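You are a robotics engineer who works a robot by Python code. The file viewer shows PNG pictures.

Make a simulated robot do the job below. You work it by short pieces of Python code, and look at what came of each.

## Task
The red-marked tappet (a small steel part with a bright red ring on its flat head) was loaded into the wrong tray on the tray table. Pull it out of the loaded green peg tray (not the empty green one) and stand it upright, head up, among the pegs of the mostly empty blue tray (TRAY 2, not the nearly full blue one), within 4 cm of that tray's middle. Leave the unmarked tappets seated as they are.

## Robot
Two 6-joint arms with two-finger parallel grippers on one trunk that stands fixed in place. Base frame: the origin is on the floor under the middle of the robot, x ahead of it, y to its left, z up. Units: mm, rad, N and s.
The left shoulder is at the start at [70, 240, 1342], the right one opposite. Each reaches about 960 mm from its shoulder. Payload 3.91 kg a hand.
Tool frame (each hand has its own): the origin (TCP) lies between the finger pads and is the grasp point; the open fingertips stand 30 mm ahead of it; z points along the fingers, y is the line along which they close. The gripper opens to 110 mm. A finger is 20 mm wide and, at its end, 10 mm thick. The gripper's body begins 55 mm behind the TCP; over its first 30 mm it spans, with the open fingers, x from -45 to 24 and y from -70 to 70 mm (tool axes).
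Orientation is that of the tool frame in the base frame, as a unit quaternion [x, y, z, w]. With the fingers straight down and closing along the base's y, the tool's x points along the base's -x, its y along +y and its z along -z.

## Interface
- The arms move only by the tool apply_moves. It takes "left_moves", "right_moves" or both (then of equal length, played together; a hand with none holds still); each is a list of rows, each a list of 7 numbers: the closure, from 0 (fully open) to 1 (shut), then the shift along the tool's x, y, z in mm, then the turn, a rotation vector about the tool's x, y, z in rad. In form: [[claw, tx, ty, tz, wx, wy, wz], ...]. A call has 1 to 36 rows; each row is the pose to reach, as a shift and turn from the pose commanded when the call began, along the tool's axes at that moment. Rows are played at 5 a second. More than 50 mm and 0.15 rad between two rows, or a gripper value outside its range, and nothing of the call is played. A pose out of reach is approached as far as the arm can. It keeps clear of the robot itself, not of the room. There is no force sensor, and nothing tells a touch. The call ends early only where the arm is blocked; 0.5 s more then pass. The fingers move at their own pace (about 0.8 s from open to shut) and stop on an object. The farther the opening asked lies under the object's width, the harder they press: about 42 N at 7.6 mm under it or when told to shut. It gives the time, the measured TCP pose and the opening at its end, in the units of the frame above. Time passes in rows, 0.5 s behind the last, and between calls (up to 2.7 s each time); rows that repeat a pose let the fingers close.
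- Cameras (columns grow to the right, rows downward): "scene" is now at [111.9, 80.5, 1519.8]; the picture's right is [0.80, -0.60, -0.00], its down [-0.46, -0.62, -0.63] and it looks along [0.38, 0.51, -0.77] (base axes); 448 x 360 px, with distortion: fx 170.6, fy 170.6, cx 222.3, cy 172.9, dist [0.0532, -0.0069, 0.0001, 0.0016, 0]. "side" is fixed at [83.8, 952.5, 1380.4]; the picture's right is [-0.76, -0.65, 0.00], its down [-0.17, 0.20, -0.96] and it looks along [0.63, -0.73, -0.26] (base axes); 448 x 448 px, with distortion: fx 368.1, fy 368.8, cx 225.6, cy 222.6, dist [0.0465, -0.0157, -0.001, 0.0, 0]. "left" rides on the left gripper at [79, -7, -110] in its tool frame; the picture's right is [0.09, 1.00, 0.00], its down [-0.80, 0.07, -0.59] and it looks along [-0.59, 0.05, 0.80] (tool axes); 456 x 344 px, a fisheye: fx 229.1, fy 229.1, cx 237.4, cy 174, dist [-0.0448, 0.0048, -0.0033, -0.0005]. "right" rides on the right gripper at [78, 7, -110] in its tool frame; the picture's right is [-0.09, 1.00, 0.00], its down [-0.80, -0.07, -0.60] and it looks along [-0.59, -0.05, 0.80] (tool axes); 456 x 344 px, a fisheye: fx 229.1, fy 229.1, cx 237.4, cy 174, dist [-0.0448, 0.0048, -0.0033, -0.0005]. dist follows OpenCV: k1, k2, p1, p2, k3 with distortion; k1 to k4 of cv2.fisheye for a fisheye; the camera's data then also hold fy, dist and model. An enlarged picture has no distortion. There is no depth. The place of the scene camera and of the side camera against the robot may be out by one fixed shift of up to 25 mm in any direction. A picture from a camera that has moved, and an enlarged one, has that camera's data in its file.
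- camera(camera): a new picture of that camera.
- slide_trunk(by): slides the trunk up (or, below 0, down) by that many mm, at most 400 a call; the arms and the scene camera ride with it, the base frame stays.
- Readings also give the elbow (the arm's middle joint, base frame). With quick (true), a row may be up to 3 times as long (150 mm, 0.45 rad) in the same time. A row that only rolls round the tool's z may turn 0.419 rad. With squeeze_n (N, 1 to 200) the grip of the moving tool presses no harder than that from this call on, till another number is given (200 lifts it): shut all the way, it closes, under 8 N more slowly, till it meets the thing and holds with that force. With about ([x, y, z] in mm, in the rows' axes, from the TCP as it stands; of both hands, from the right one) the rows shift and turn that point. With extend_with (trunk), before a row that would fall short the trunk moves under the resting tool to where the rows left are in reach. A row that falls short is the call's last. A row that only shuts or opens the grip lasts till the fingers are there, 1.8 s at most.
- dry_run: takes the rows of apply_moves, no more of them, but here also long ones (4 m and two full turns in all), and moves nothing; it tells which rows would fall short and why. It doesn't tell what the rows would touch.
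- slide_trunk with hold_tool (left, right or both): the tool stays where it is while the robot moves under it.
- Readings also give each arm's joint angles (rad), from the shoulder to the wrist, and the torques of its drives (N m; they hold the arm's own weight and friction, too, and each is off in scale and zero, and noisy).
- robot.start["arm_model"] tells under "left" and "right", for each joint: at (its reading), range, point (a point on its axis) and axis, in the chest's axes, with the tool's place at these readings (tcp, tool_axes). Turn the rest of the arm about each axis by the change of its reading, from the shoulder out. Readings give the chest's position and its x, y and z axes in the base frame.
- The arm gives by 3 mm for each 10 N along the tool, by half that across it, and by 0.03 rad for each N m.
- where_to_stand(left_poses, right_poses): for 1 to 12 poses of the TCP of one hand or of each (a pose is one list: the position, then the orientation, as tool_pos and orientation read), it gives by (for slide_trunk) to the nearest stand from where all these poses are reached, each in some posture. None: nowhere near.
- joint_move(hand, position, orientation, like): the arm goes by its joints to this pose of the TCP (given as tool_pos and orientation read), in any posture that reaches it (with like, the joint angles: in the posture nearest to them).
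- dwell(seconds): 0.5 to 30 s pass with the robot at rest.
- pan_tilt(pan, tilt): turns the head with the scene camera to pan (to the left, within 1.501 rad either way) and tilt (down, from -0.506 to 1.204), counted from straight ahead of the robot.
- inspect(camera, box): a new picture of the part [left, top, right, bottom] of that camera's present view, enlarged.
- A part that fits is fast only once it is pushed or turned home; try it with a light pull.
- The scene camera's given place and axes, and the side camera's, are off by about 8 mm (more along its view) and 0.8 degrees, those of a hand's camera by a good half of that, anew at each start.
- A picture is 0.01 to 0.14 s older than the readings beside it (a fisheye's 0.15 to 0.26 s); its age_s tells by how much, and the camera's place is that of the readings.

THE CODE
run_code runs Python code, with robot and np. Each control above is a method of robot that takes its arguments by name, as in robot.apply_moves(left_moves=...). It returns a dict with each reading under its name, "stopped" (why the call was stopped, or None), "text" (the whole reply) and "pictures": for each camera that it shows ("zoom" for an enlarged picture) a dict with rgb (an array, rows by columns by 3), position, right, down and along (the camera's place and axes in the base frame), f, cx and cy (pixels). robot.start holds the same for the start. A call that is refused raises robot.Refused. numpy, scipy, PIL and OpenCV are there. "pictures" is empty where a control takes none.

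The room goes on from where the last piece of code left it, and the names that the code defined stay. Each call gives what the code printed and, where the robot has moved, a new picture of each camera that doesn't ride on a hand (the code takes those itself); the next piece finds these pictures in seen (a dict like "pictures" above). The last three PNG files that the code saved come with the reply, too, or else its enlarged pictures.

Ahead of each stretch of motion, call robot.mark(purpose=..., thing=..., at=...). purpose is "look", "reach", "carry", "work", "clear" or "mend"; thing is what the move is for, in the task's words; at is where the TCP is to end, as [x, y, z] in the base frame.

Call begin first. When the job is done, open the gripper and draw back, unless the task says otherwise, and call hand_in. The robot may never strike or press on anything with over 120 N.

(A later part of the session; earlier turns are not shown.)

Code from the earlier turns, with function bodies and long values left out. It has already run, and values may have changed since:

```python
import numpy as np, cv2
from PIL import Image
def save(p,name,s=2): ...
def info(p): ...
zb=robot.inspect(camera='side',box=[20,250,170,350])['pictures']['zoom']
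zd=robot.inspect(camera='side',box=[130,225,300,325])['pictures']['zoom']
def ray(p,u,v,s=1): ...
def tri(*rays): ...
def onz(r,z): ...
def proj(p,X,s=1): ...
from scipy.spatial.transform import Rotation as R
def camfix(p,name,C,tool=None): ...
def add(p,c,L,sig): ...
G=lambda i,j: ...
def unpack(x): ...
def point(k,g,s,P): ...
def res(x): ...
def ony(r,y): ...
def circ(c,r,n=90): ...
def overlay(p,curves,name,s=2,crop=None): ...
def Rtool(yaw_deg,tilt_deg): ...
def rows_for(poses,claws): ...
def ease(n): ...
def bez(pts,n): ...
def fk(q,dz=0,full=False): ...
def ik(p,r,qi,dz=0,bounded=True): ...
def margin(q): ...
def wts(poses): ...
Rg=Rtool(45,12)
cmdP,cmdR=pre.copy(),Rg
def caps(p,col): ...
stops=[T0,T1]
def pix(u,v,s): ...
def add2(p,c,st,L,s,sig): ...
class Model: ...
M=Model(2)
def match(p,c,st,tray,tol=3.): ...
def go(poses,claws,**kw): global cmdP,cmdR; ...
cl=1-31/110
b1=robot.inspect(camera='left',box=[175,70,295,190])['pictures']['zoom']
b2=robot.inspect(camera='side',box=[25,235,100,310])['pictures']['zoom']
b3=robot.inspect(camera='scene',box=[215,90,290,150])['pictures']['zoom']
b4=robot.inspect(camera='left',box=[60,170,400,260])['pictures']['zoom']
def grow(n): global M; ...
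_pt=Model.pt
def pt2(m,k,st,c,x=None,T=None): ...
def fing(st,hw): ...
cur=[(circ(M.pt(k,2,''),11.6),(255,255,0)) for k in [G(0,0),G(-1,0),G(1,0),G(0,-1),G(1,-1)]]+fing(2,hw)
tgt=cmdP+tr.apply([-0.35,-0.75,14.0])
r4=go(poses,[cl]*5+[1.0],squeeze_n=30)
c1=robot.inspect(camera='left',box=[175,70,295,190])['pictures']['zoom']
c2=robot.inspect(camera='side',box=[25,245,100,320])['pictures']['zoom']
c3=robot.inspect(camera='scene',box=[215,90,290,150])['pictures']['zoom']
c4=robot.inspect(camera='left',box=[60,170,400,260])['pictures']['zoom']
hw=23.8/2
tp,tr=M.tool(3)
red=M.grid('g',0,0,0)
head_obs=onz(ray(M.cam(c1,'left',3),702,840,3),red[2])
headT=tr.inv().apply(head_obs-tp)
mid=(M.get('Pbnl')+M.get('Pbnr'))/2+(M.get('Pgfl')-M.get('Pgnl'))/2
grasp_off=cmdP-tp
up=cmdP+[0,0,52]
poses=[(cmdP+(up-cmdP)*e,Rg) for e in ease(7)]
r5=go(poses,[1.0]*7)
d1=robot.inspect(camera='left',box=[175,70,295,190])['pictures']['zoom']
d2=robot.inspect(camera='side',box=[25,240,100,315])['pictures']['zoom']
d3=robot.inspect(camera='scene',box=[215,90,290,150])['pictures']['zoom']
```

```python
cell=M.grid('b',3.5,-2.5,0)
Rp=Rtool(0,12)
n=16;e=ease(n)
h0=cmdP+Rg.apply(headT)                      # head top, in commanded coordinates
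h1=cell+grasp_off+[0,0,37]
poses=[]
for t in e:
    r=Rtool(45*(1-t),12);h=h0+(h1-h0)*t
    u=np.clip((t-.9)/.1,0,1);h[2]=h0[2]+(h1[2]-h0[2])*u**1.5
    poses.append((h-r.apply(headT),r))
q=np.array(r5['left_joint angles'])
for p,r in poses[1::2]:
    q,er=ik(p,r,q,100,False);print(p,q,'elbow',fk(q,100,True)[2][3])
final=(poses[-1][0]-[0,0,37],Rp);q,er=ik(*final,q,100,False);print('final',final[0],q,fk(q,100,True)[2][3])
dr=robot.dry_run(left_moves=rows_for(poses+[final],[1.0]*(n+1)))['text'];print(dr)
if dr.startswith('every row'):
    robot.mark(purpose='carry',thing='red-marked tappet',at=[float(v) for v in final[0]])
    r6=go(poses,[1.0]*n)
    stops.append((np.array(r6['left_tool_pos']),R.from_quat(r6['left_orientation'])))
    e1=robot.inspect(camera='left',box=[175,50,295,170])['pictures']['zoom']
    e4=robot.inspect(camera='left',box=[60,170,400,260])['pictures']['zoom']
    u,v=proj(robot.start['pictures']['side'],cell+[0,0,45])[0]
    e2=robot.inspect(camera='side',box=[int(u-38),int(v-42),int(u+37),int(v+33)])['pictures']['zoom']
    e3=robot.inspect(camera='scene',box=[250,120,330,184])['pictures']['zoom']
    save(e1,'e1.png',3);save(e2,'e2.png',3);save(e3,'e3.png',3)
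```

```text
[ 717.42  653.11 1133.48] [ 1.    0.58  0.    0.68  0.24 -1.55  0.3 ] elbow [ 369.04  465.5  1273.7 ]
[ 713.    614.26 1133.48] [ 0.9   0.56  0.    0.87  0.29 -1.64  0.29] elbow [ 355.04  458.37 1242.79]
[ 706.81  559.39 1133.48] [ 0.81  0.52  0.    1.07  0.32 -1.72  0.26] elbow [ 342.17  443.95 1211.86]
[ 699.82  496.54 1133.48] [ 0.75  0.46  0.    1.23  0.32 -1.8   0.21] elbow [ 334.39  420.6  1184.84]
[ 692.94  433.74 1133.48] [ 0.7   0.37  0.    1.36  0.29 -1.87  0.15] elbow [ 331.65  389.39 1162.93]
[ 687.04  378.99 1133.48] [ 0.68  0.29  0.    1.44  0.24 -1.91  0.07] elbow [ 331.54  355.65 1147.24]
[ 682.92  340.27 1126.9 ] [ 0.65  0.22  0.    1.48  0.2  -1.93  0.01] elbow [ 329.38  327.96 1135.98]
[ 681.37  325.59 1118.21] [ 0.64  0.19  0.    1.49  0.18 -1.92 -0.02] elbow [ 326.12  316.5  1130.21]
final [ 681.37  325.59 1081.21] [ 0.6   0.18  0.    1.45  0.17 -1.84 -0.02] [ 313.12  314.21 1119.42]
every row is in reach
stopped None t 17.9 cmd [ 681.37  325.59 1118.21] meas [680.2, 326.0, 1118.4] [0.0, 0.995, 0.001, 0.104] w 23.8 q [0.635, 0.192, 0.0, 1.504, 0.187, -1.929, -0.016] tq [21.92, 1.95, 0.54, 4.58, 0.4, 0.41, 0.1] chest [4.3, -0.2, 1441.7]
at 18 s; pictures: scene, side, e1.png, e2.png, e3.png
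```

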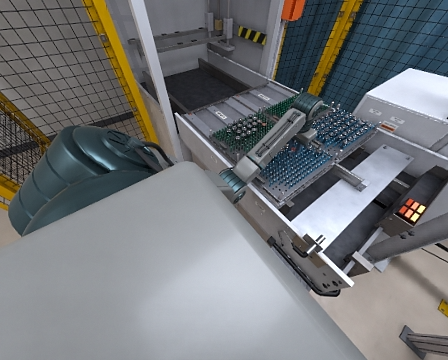

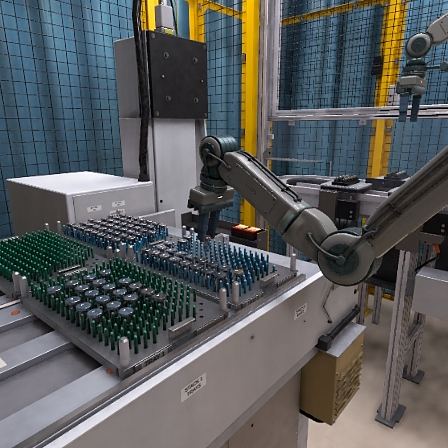

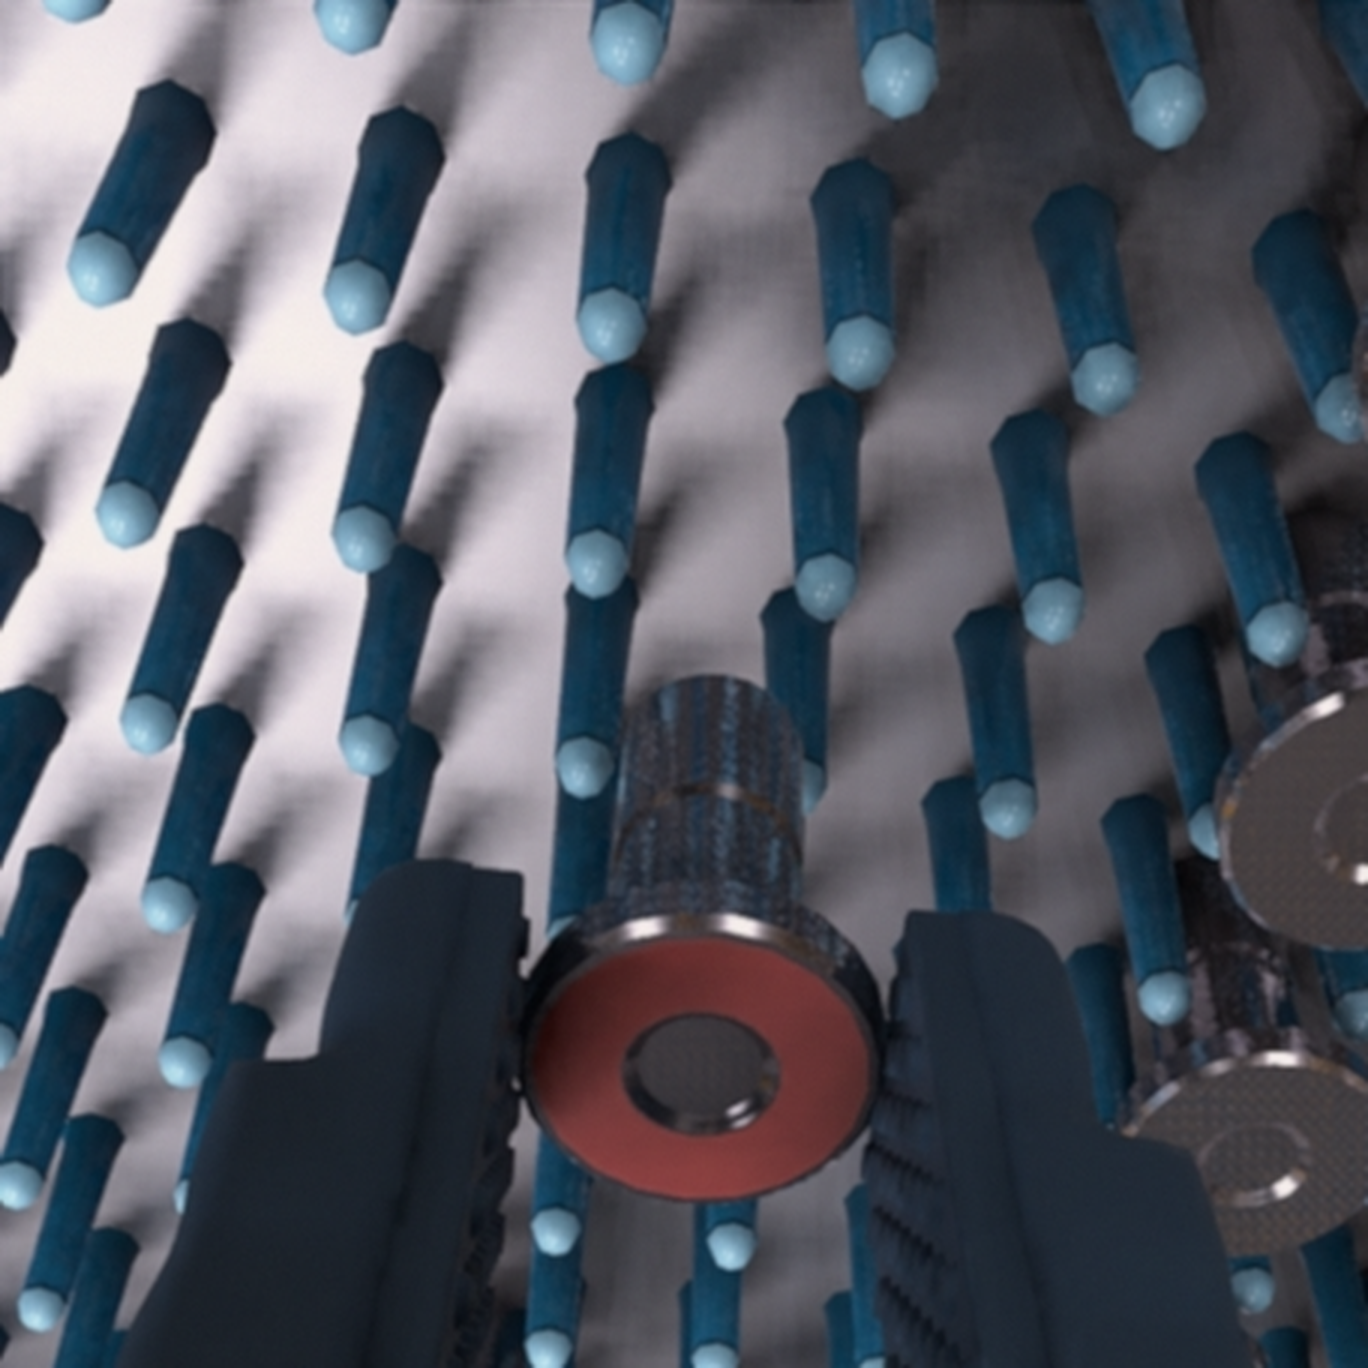

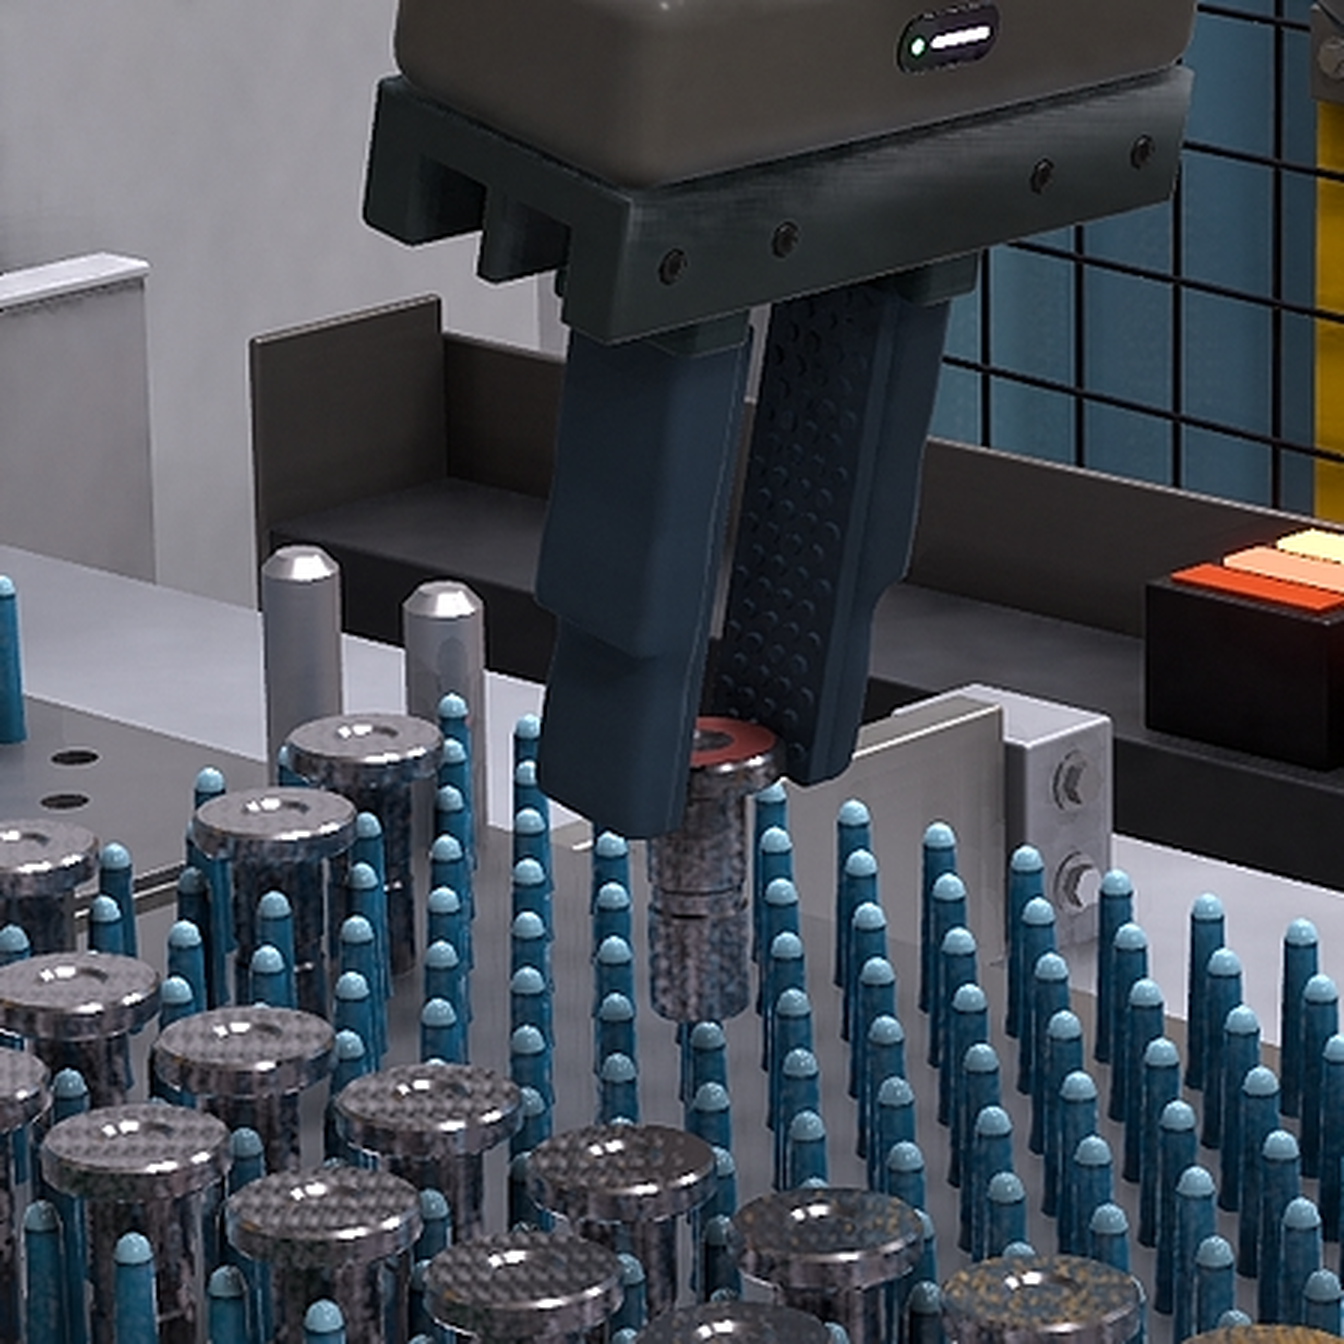

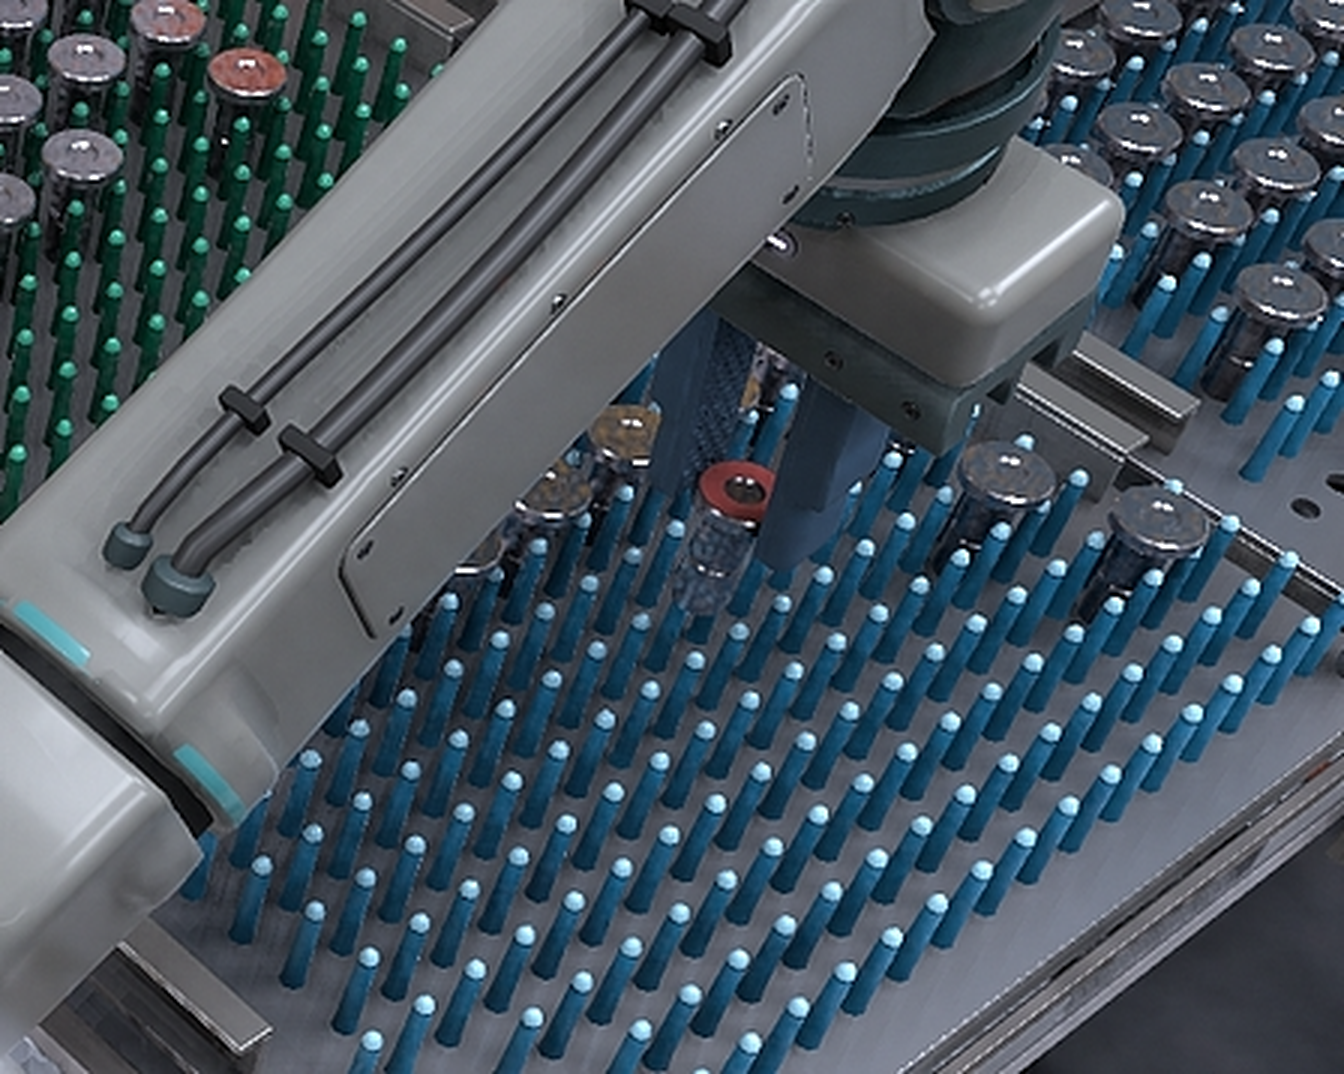

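```python
add2(e2,'side',5,[(('S',0),673,266),(('S',1),785,240),(('S',2),1042,176),(('S',3),1142,152)],3,3)
add2(e3,'scene',5,[(('S',2),833,359),(('S',3),911,409)],3,2.5)
grow(6);M.fit()
for v in [(e1,'left',5,'b'),(e4,'left',5,'b'),(e3,'scene',5,'b'),(e2,'side',5,'b')]: match(*v,tol=4)
M.fit();M.report()
tp,tr=M.tool(5);cell=M.grid('b',3.5,-2.5,0)
tp3,tr3=M.tool(3);head_obs=onz(ray(M.cam(c1,'left',3),702,840,3),M.grid('g',0,0,0)[2]);headT=tr3.inv().apply(head_obs-tp3)
head=tp+tr.apply(headT);print('head by grip',head,'cell',cell,'tilt',tr.apply(tr3.inv().apply([0,0,1])))
E1,E2,E3=M.cam(e1,'left',5),M.cam(e2,'side',5),M.cam(e3,'scene',5)
ht=tri(ray(E1,701,1069,3),ray(E2,698,740,3),ray(E3,744,490,3));print('head by pictures',ht)
def tap(h): return [(circ(h,11.4),(255,255,0)),(circ(h-[0,0,38],7.4),(0,255,0))]
pegs=[(M.grid('b',3.5+a,-2.5+b,10.3)[None],(255,0,0)) for a in (-.25,.25) for b in (-.25,.25)]
for E,n in ((E1,'e1.png'),(E2,'e2.png'),(E3,'e3.png')): overlay(E,tap(head)+pegs,n,3,(400,400,1100,1300))
```

```text
left 5 b 80 18
left 5 b 121 57
scene 5 b 170 118
side 5 b 115 46
  big left 1 ('P', 'gfl') [-0.1   2.43]
scene [ 1.7767  2.0775  2.0674 -0.0011  0.005  -0.004 ]
side [-0.5678  1.1696 -4.3064  0.0056 -0.0014  0.0035]
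left [ 0.3707  5.8962  8.941  -0.0043  0.0032 -0.0137]
shift [  1.1684  -3.7281 -18.1262]
g [ 722.3326  671.9804 1058.1776    0.0001   35.8707]
tilt [-0.0007  0.0007]
b [561.0347 415.8984   0.0005  -0.2606]
s [ 23.2882  45.6037  25.0597 -63.53  ]
blk [  5.4623  15.8761 -48.172 ]
w [9.6188]
hc [10.1419 10.5021 10.4862]
T0 [ 0.4636 -0.1573 -1.2894  0.0034 -0.0001 -0.0004]
T1 [ 0.612  -0.3827 -0.5737  0.0017  0.0042  0.0002]
T2 [-0.8337 -0.2695  0.4661  0.0014 -0.0037 -0.0015]
T3 [-0.9156 -0.7277  1.2969  0.0017  0.002  -0.0007]
T4 [ 0. -0.  0.  0.  0.  0.]
T5 [ 0.5779  2.1042  0.2695 -0.002   0.0018 -0.001 ]
head by grip [ 686.66  328.2  1094.44] cell [ 686.62  326.28 1057.7 ] tilt [0.   0.01 1.  ]
head by pictures (array([ 686.43,  328.02, 1095.  ]), [np.float64(0.20753292852244198), np.float64(0.020025785633514114), np.float64(0.1930935348949618)])
at 18 s; pictures: e1.png, e2.png, e3.png
```

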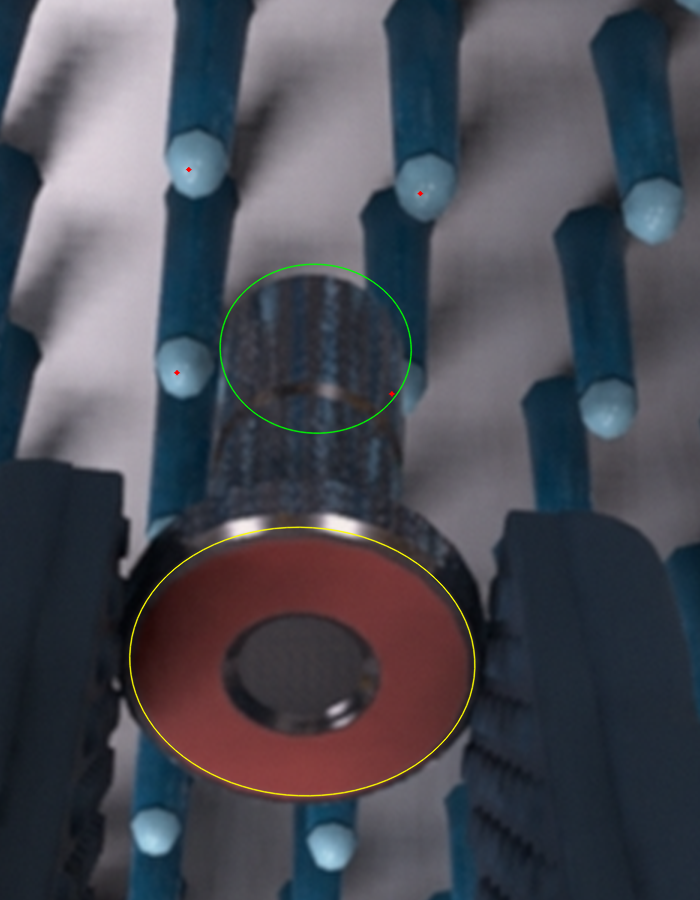

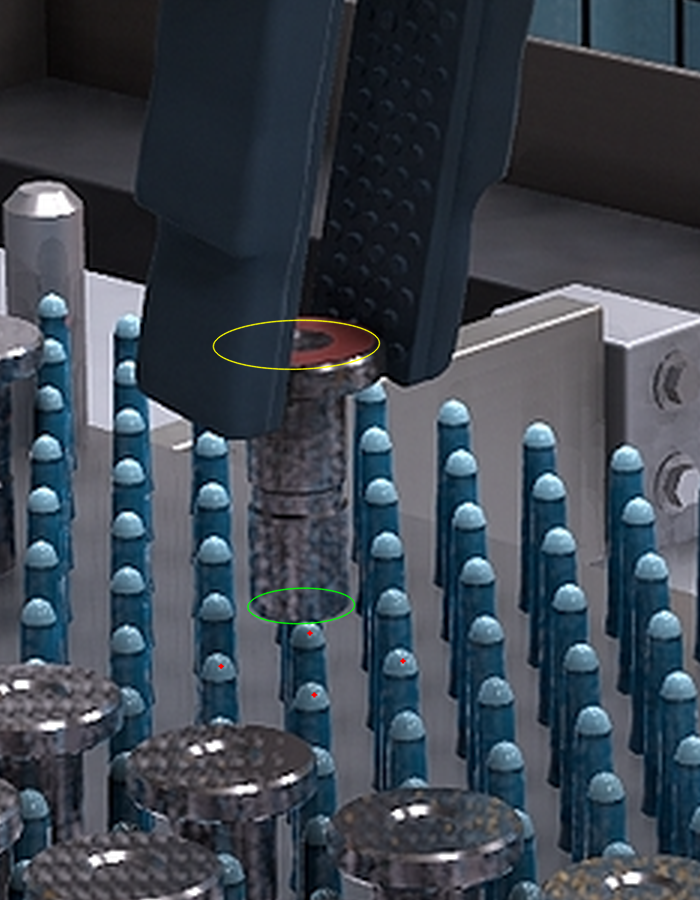

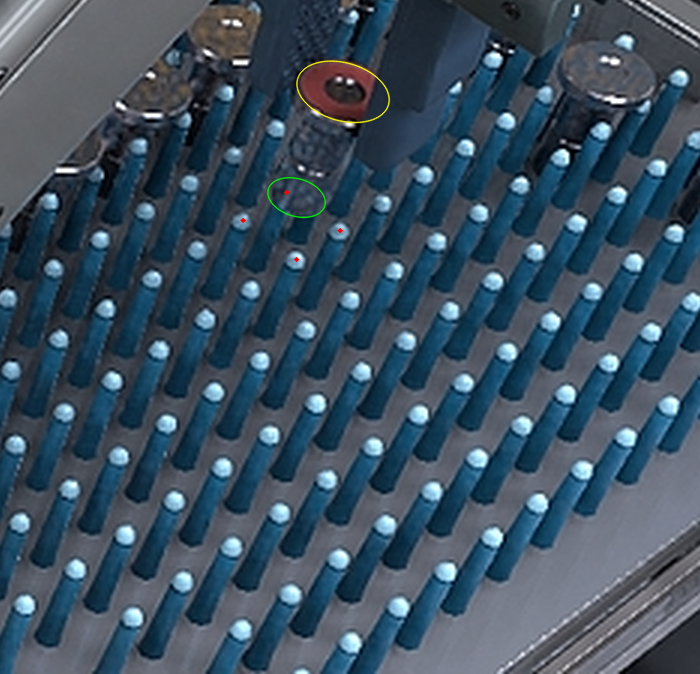

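```python
start=cmdP.copy();tgt=start+[0.1,-1.6,-37.0]
poses=[]
for i,t in enumerate(ease(8)):
    p=start+(tgt-start)*t;p[:2]=start[:2]+(tgt-start)[:2]*min(1,(i+1)/2);poses.append((p,Rp))
robot.mark(purpose='carry',thing='red-marked tappet',at=[float(v) for v in tgt])
r7=go(poses,[1.0]*8)
stops.append((np.array(r7['left_tool_pos']),R.from_quat(r7['left_orientation'])))
f1=robot.inspect(camera='left',box=[175,60,295,180])['pictures']['zoom']
f2=robot.inspect(camera='side',box=[int(u-38),int(v-28),int(u+37),int(v+47)])['pictures']['zoom']
f3=robot.inspect(camera='scene',box=[250,120,330,184])['pictures']['zoom']
save(f1,'f1.png',2)
overlay(M.cam(f2,'side',5),[(circ(cell,11.4),(255,255,0))],'f2.png',3);overlay(M.cam(f3,'scene',5),[(circ(cell,11.4),(255,255,0))],'f3.png',3,(400,300,1100,900))
```

```text
stopped None t 19.8 cmd [ 681.47  323.99 1081.21] meas [681.8, 323.6, 1081.9] [0.0, 0.995, 0.001, 0.104] w 23.8 q [0.593, 0.182, 0.0, 1.464, 0.173, -1.847, -0.021] tq [19.69, 0.8, 0.66, 4.23, 0.37, 0.31, 0.12] chest [4.0, -0.3, 1441.8]
Traceback (most recent call last):
  File "code27", line 10, in <module>
    f2=robot.inspect(camera='side',box=[int(u-38),int(v-28),int(u+37),int(v+47)])['pictures']['zoom']
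                                                      ~^~~
TypeError: unsupported operand type(s) for -: 'tuple' and 'int'
at 20 s; pictures: scene, side, 109_zoom.png
```

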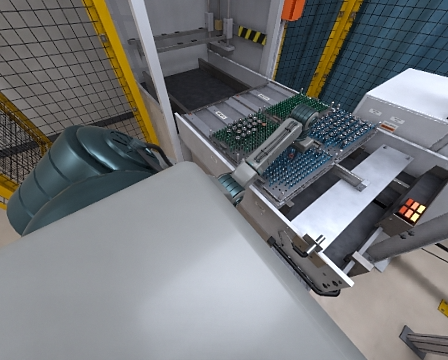

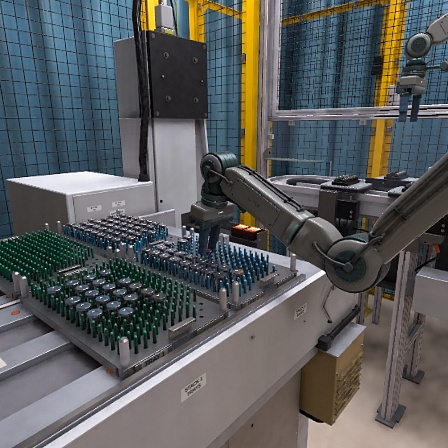

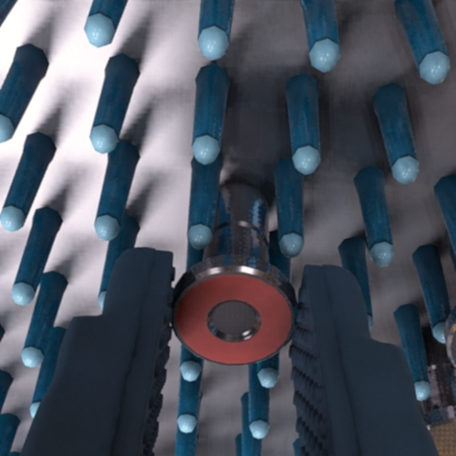

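```python
uu,vv=proj(robot.start['pictures']['side'],cell+[0,0,45])[0]
sbox=[int(uu-38),int(vv-28),int(uu+37),int(vv+47)]
f2=robot.inspect(camera='side',box=sbox)['pictures']['zoom']
f3=robot.inspect(camera='scene',box=[250,120,330,184])['pictures']['zoom']
overlay(M.cam(f2,'side',5),[(circ(cell,11.4),(255,255,0))],'f2.png',3);overlay(M.cam(f3,'scene',5),[(circ(cell,11.4),(255,255,0))],'f3.png',3,(400,300,1100,900))
```

```text
at 20 s; pictures: f2.png, f3.png
```

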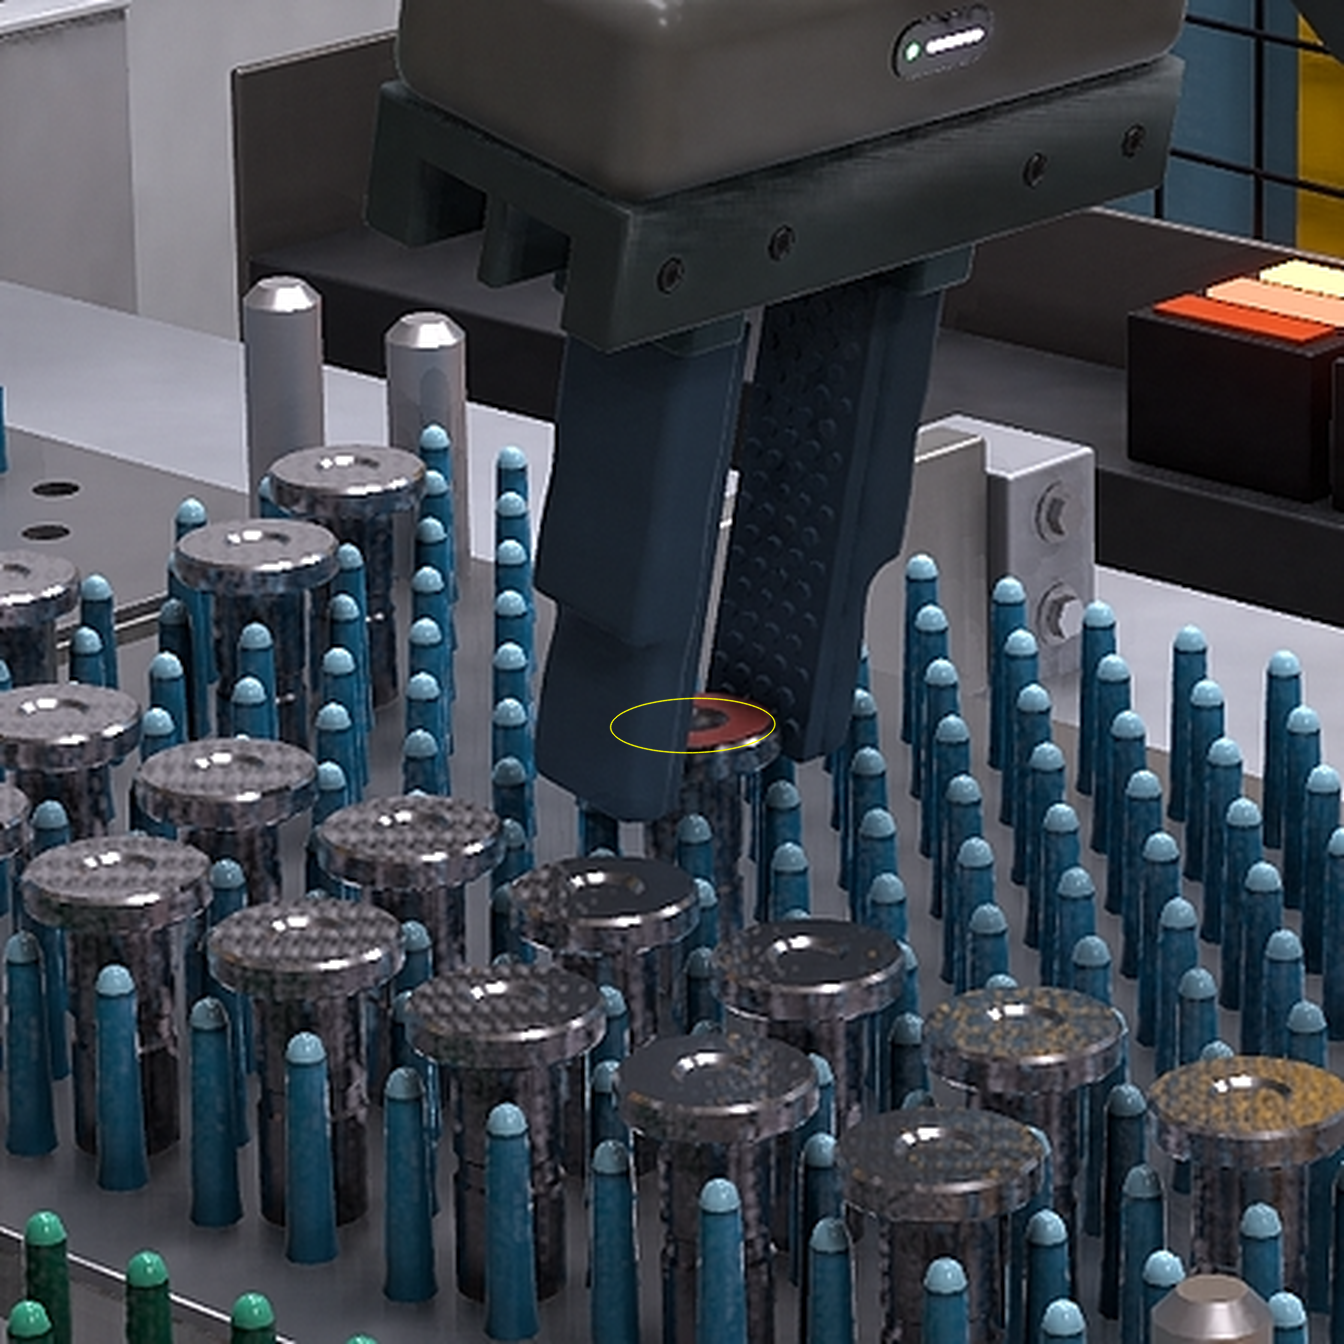

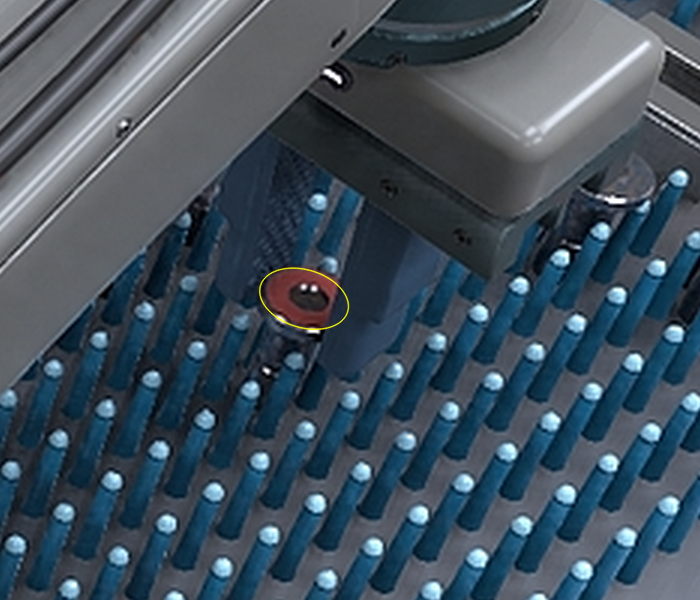

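```python
start=cmdP.copy();n=9
end=start+[-10,0,125]
path=bez([start,start+[0,0,70],end],n)
poses=[(start,Rp)]+[(p,Rtool(0,12+16*np.clip((p[2]-start[2]-15)/110,0,1))) for p in path]
claws=[1-32/110]+[1-32/110 if p[2]-start[2]<25 else 0.0 for p in path]
q=np.array(r7['left_joint angles'])
for p,r in poses[::3]:
    q,er=ik(p,r,q,100,False);print(p,q,'elbow',fk(q,100,True)[2][3])
dr=robot.dry_run(left_moves=rows_for(poses,claws))['text'];print(dr)
if dr.startswith('every row'):
    robot.mark(purpose='clear',thing='red-marked tappet',at=[float(a) for a in end])
    r8=go(poses,claws)
    g1=robot.inspect(camera='side',box=sbox)['pictures']['zoom']
    g2=robot.inspect(camera='scene',box=[240,115,350,195])['pictures']['zoom']
    g3=robot.inspect(camera='side',box=[20,250,170,350])['pictures']['zoom']
    overlay(M.cam(g1,'side',5),[(circ(cell,11.4),(255,255,0))],'g1.png',2);save(g2,'g2.png');save(g3,'g3.png')
```

```text
[ 681.47  323.99 1081.21] [ 0.6   0.18  0.    1.45  0.17 -1.84 -0.02] elbow [ 313.29  312.86 1119.25]
[ 680.9   323.99 1113.76] [ 0.61  0.19  0.    1.52  0.18 -1.88 -0.01] elbow [ 317.57  316.78 1123.44]
[ 676.31  323.99 1174.02] [ 0.61  0.22  0.    1.68  0.22 -1.88  0.02] elbow [ 317.3   328.05 1126.16]
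[ 671.47  323.99 1206.21] [ 0.62  0.23  0.    1.76  0.24 -1.88  0.05] elbow [ 318.11  335.03 1128.83]
every row is in reach
stopped None t 22.8 cmd [ 671.47  323.99 1206.21] meas [672.1, 325.2, 1206.3] [0.001, 0.971, 0.001, 0.241] w 109.9 q [0.616, 0.239, 0.0, 1.77, 0.248, -1.89, 0.047] tq [20.13, 2.43, 0.95, 4.22, 0.32, 0.52, 0.01] chest [3.9, -0.2, 1441.7]
at 23 s; pictures: scene, side, g1.png, g2.png, g3.png
```

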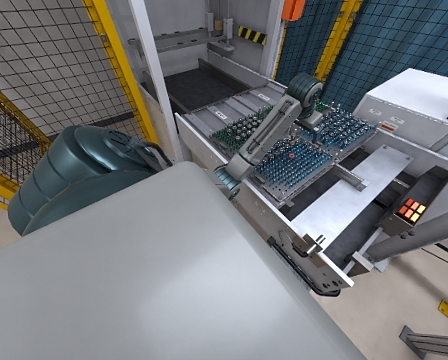

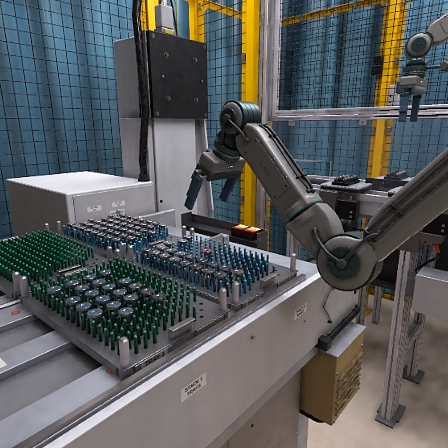

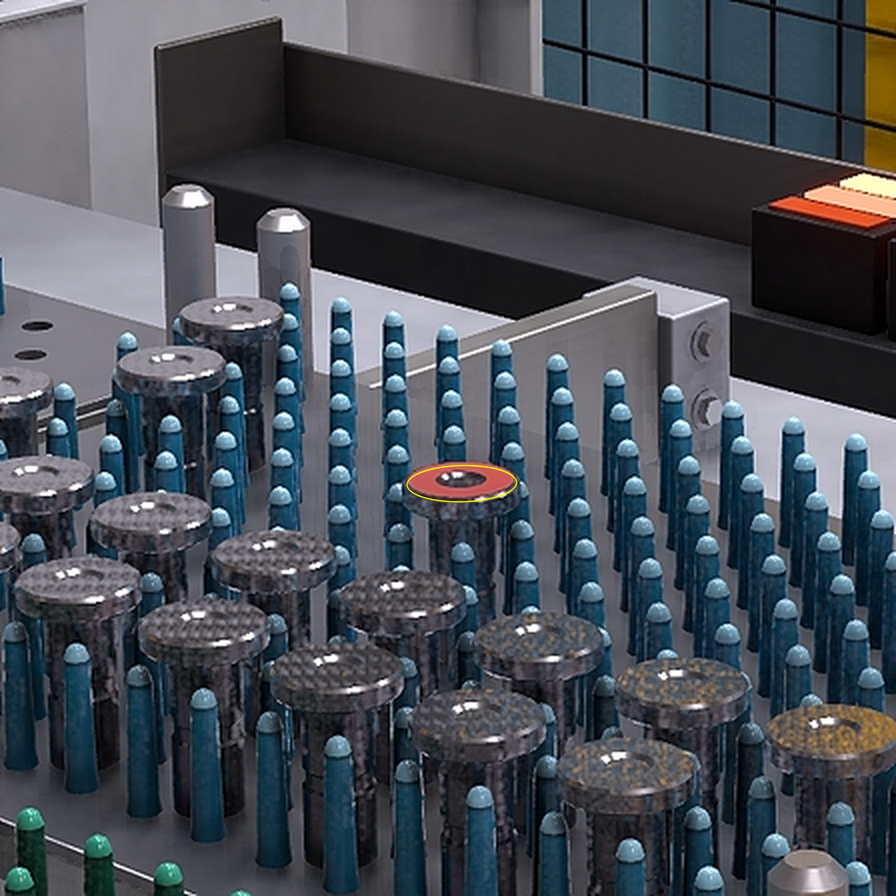

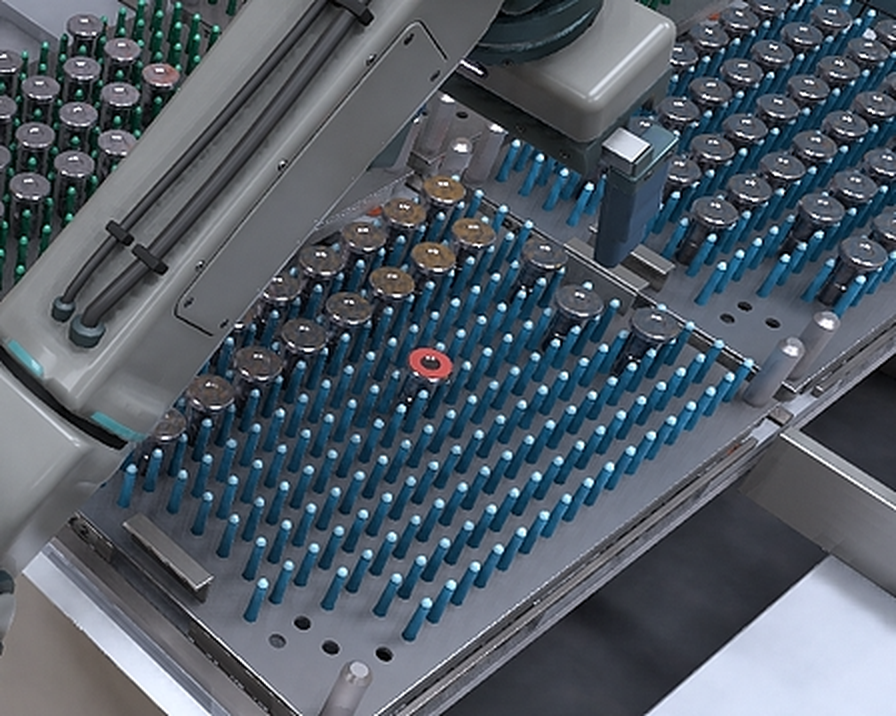

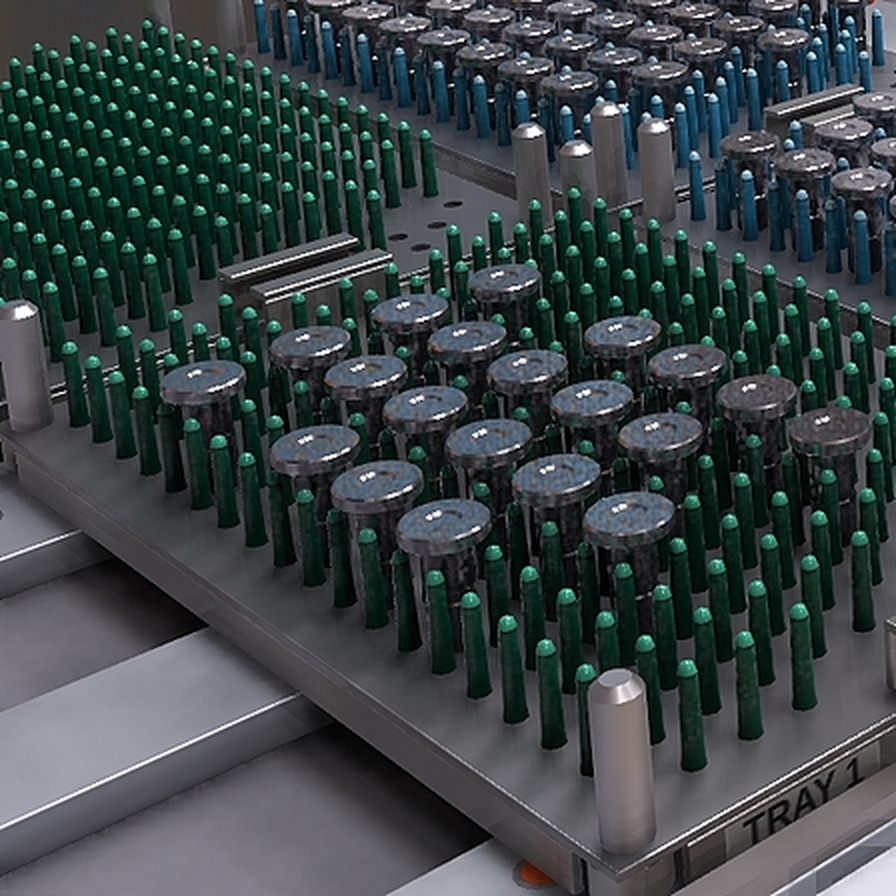

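```python
G1,G2=M.cam(g1,'side',5),M.cam(g2,'scene',5)
hd,er=tri(ray(G1,461,481,2),ray(G2,431,362,2))
far,_=tri(ray(G1,284,213,2),ray(G2,793,346,2))
mid=(M.get('Pbnl')+far)/2
print('head',hd,er,'seated level',cell[2],'middle',mid,'distance',np.linalg.norm((hd-mid)[:2]))
g4=robot.inspect(camera='side',box=[130,225,300,325])['pictures']['zoom']
D=[np.clip(np.abs(cv2.GaussianBlur(a['rgb'],(0,0),1).astype(int)-cv2.GaussianBlur(b['rgb'],(0,0),1))*4,0,255).astype(np.uint8) for a,b in ((zb,g3),(zd,g4))]
Image.fromarray(np.hstack(D)).resize((1344,672)).save('diff.png')
```

```text
head [ 687.95  325.37 1057.95] [np.float64(0.41811307143723325), np.float64(0.4181130714373201)] seated level 1057.7036872885487 middle [ 677.65  326.48 1062.03] distance 10.368267112326274
at 23 s; pictures: diff.png
```

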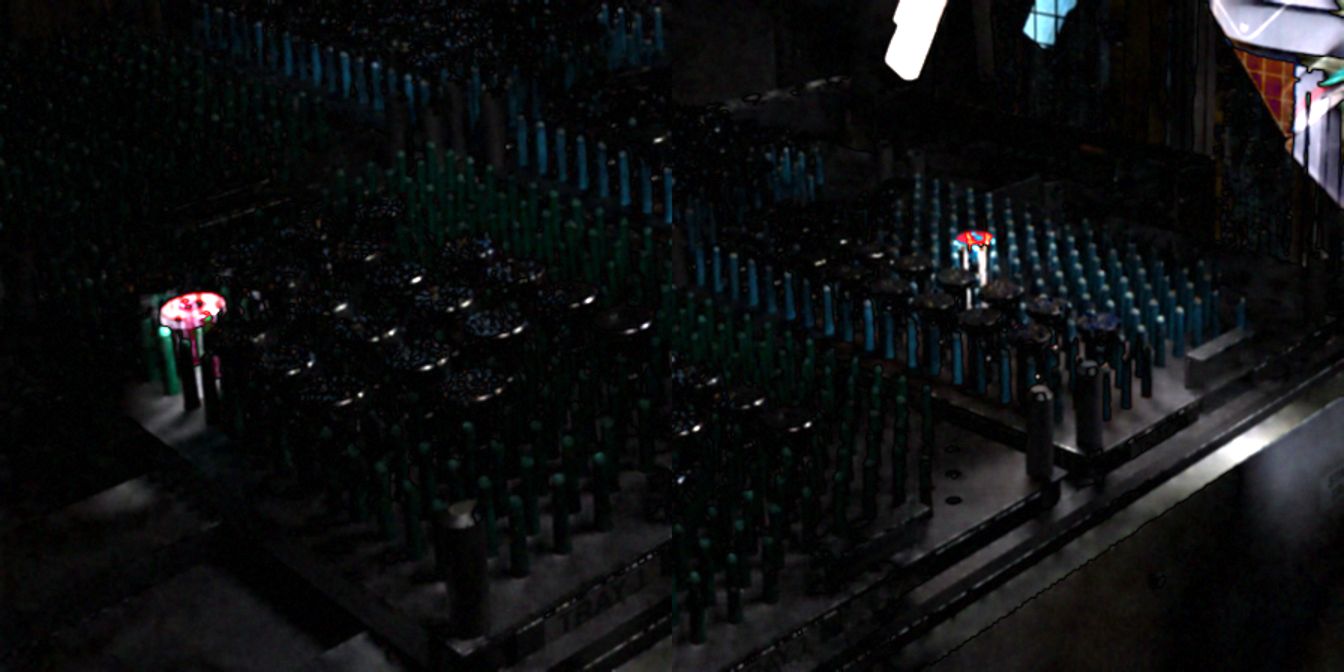

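Request:
hand_in()

```text
Handed in.
```

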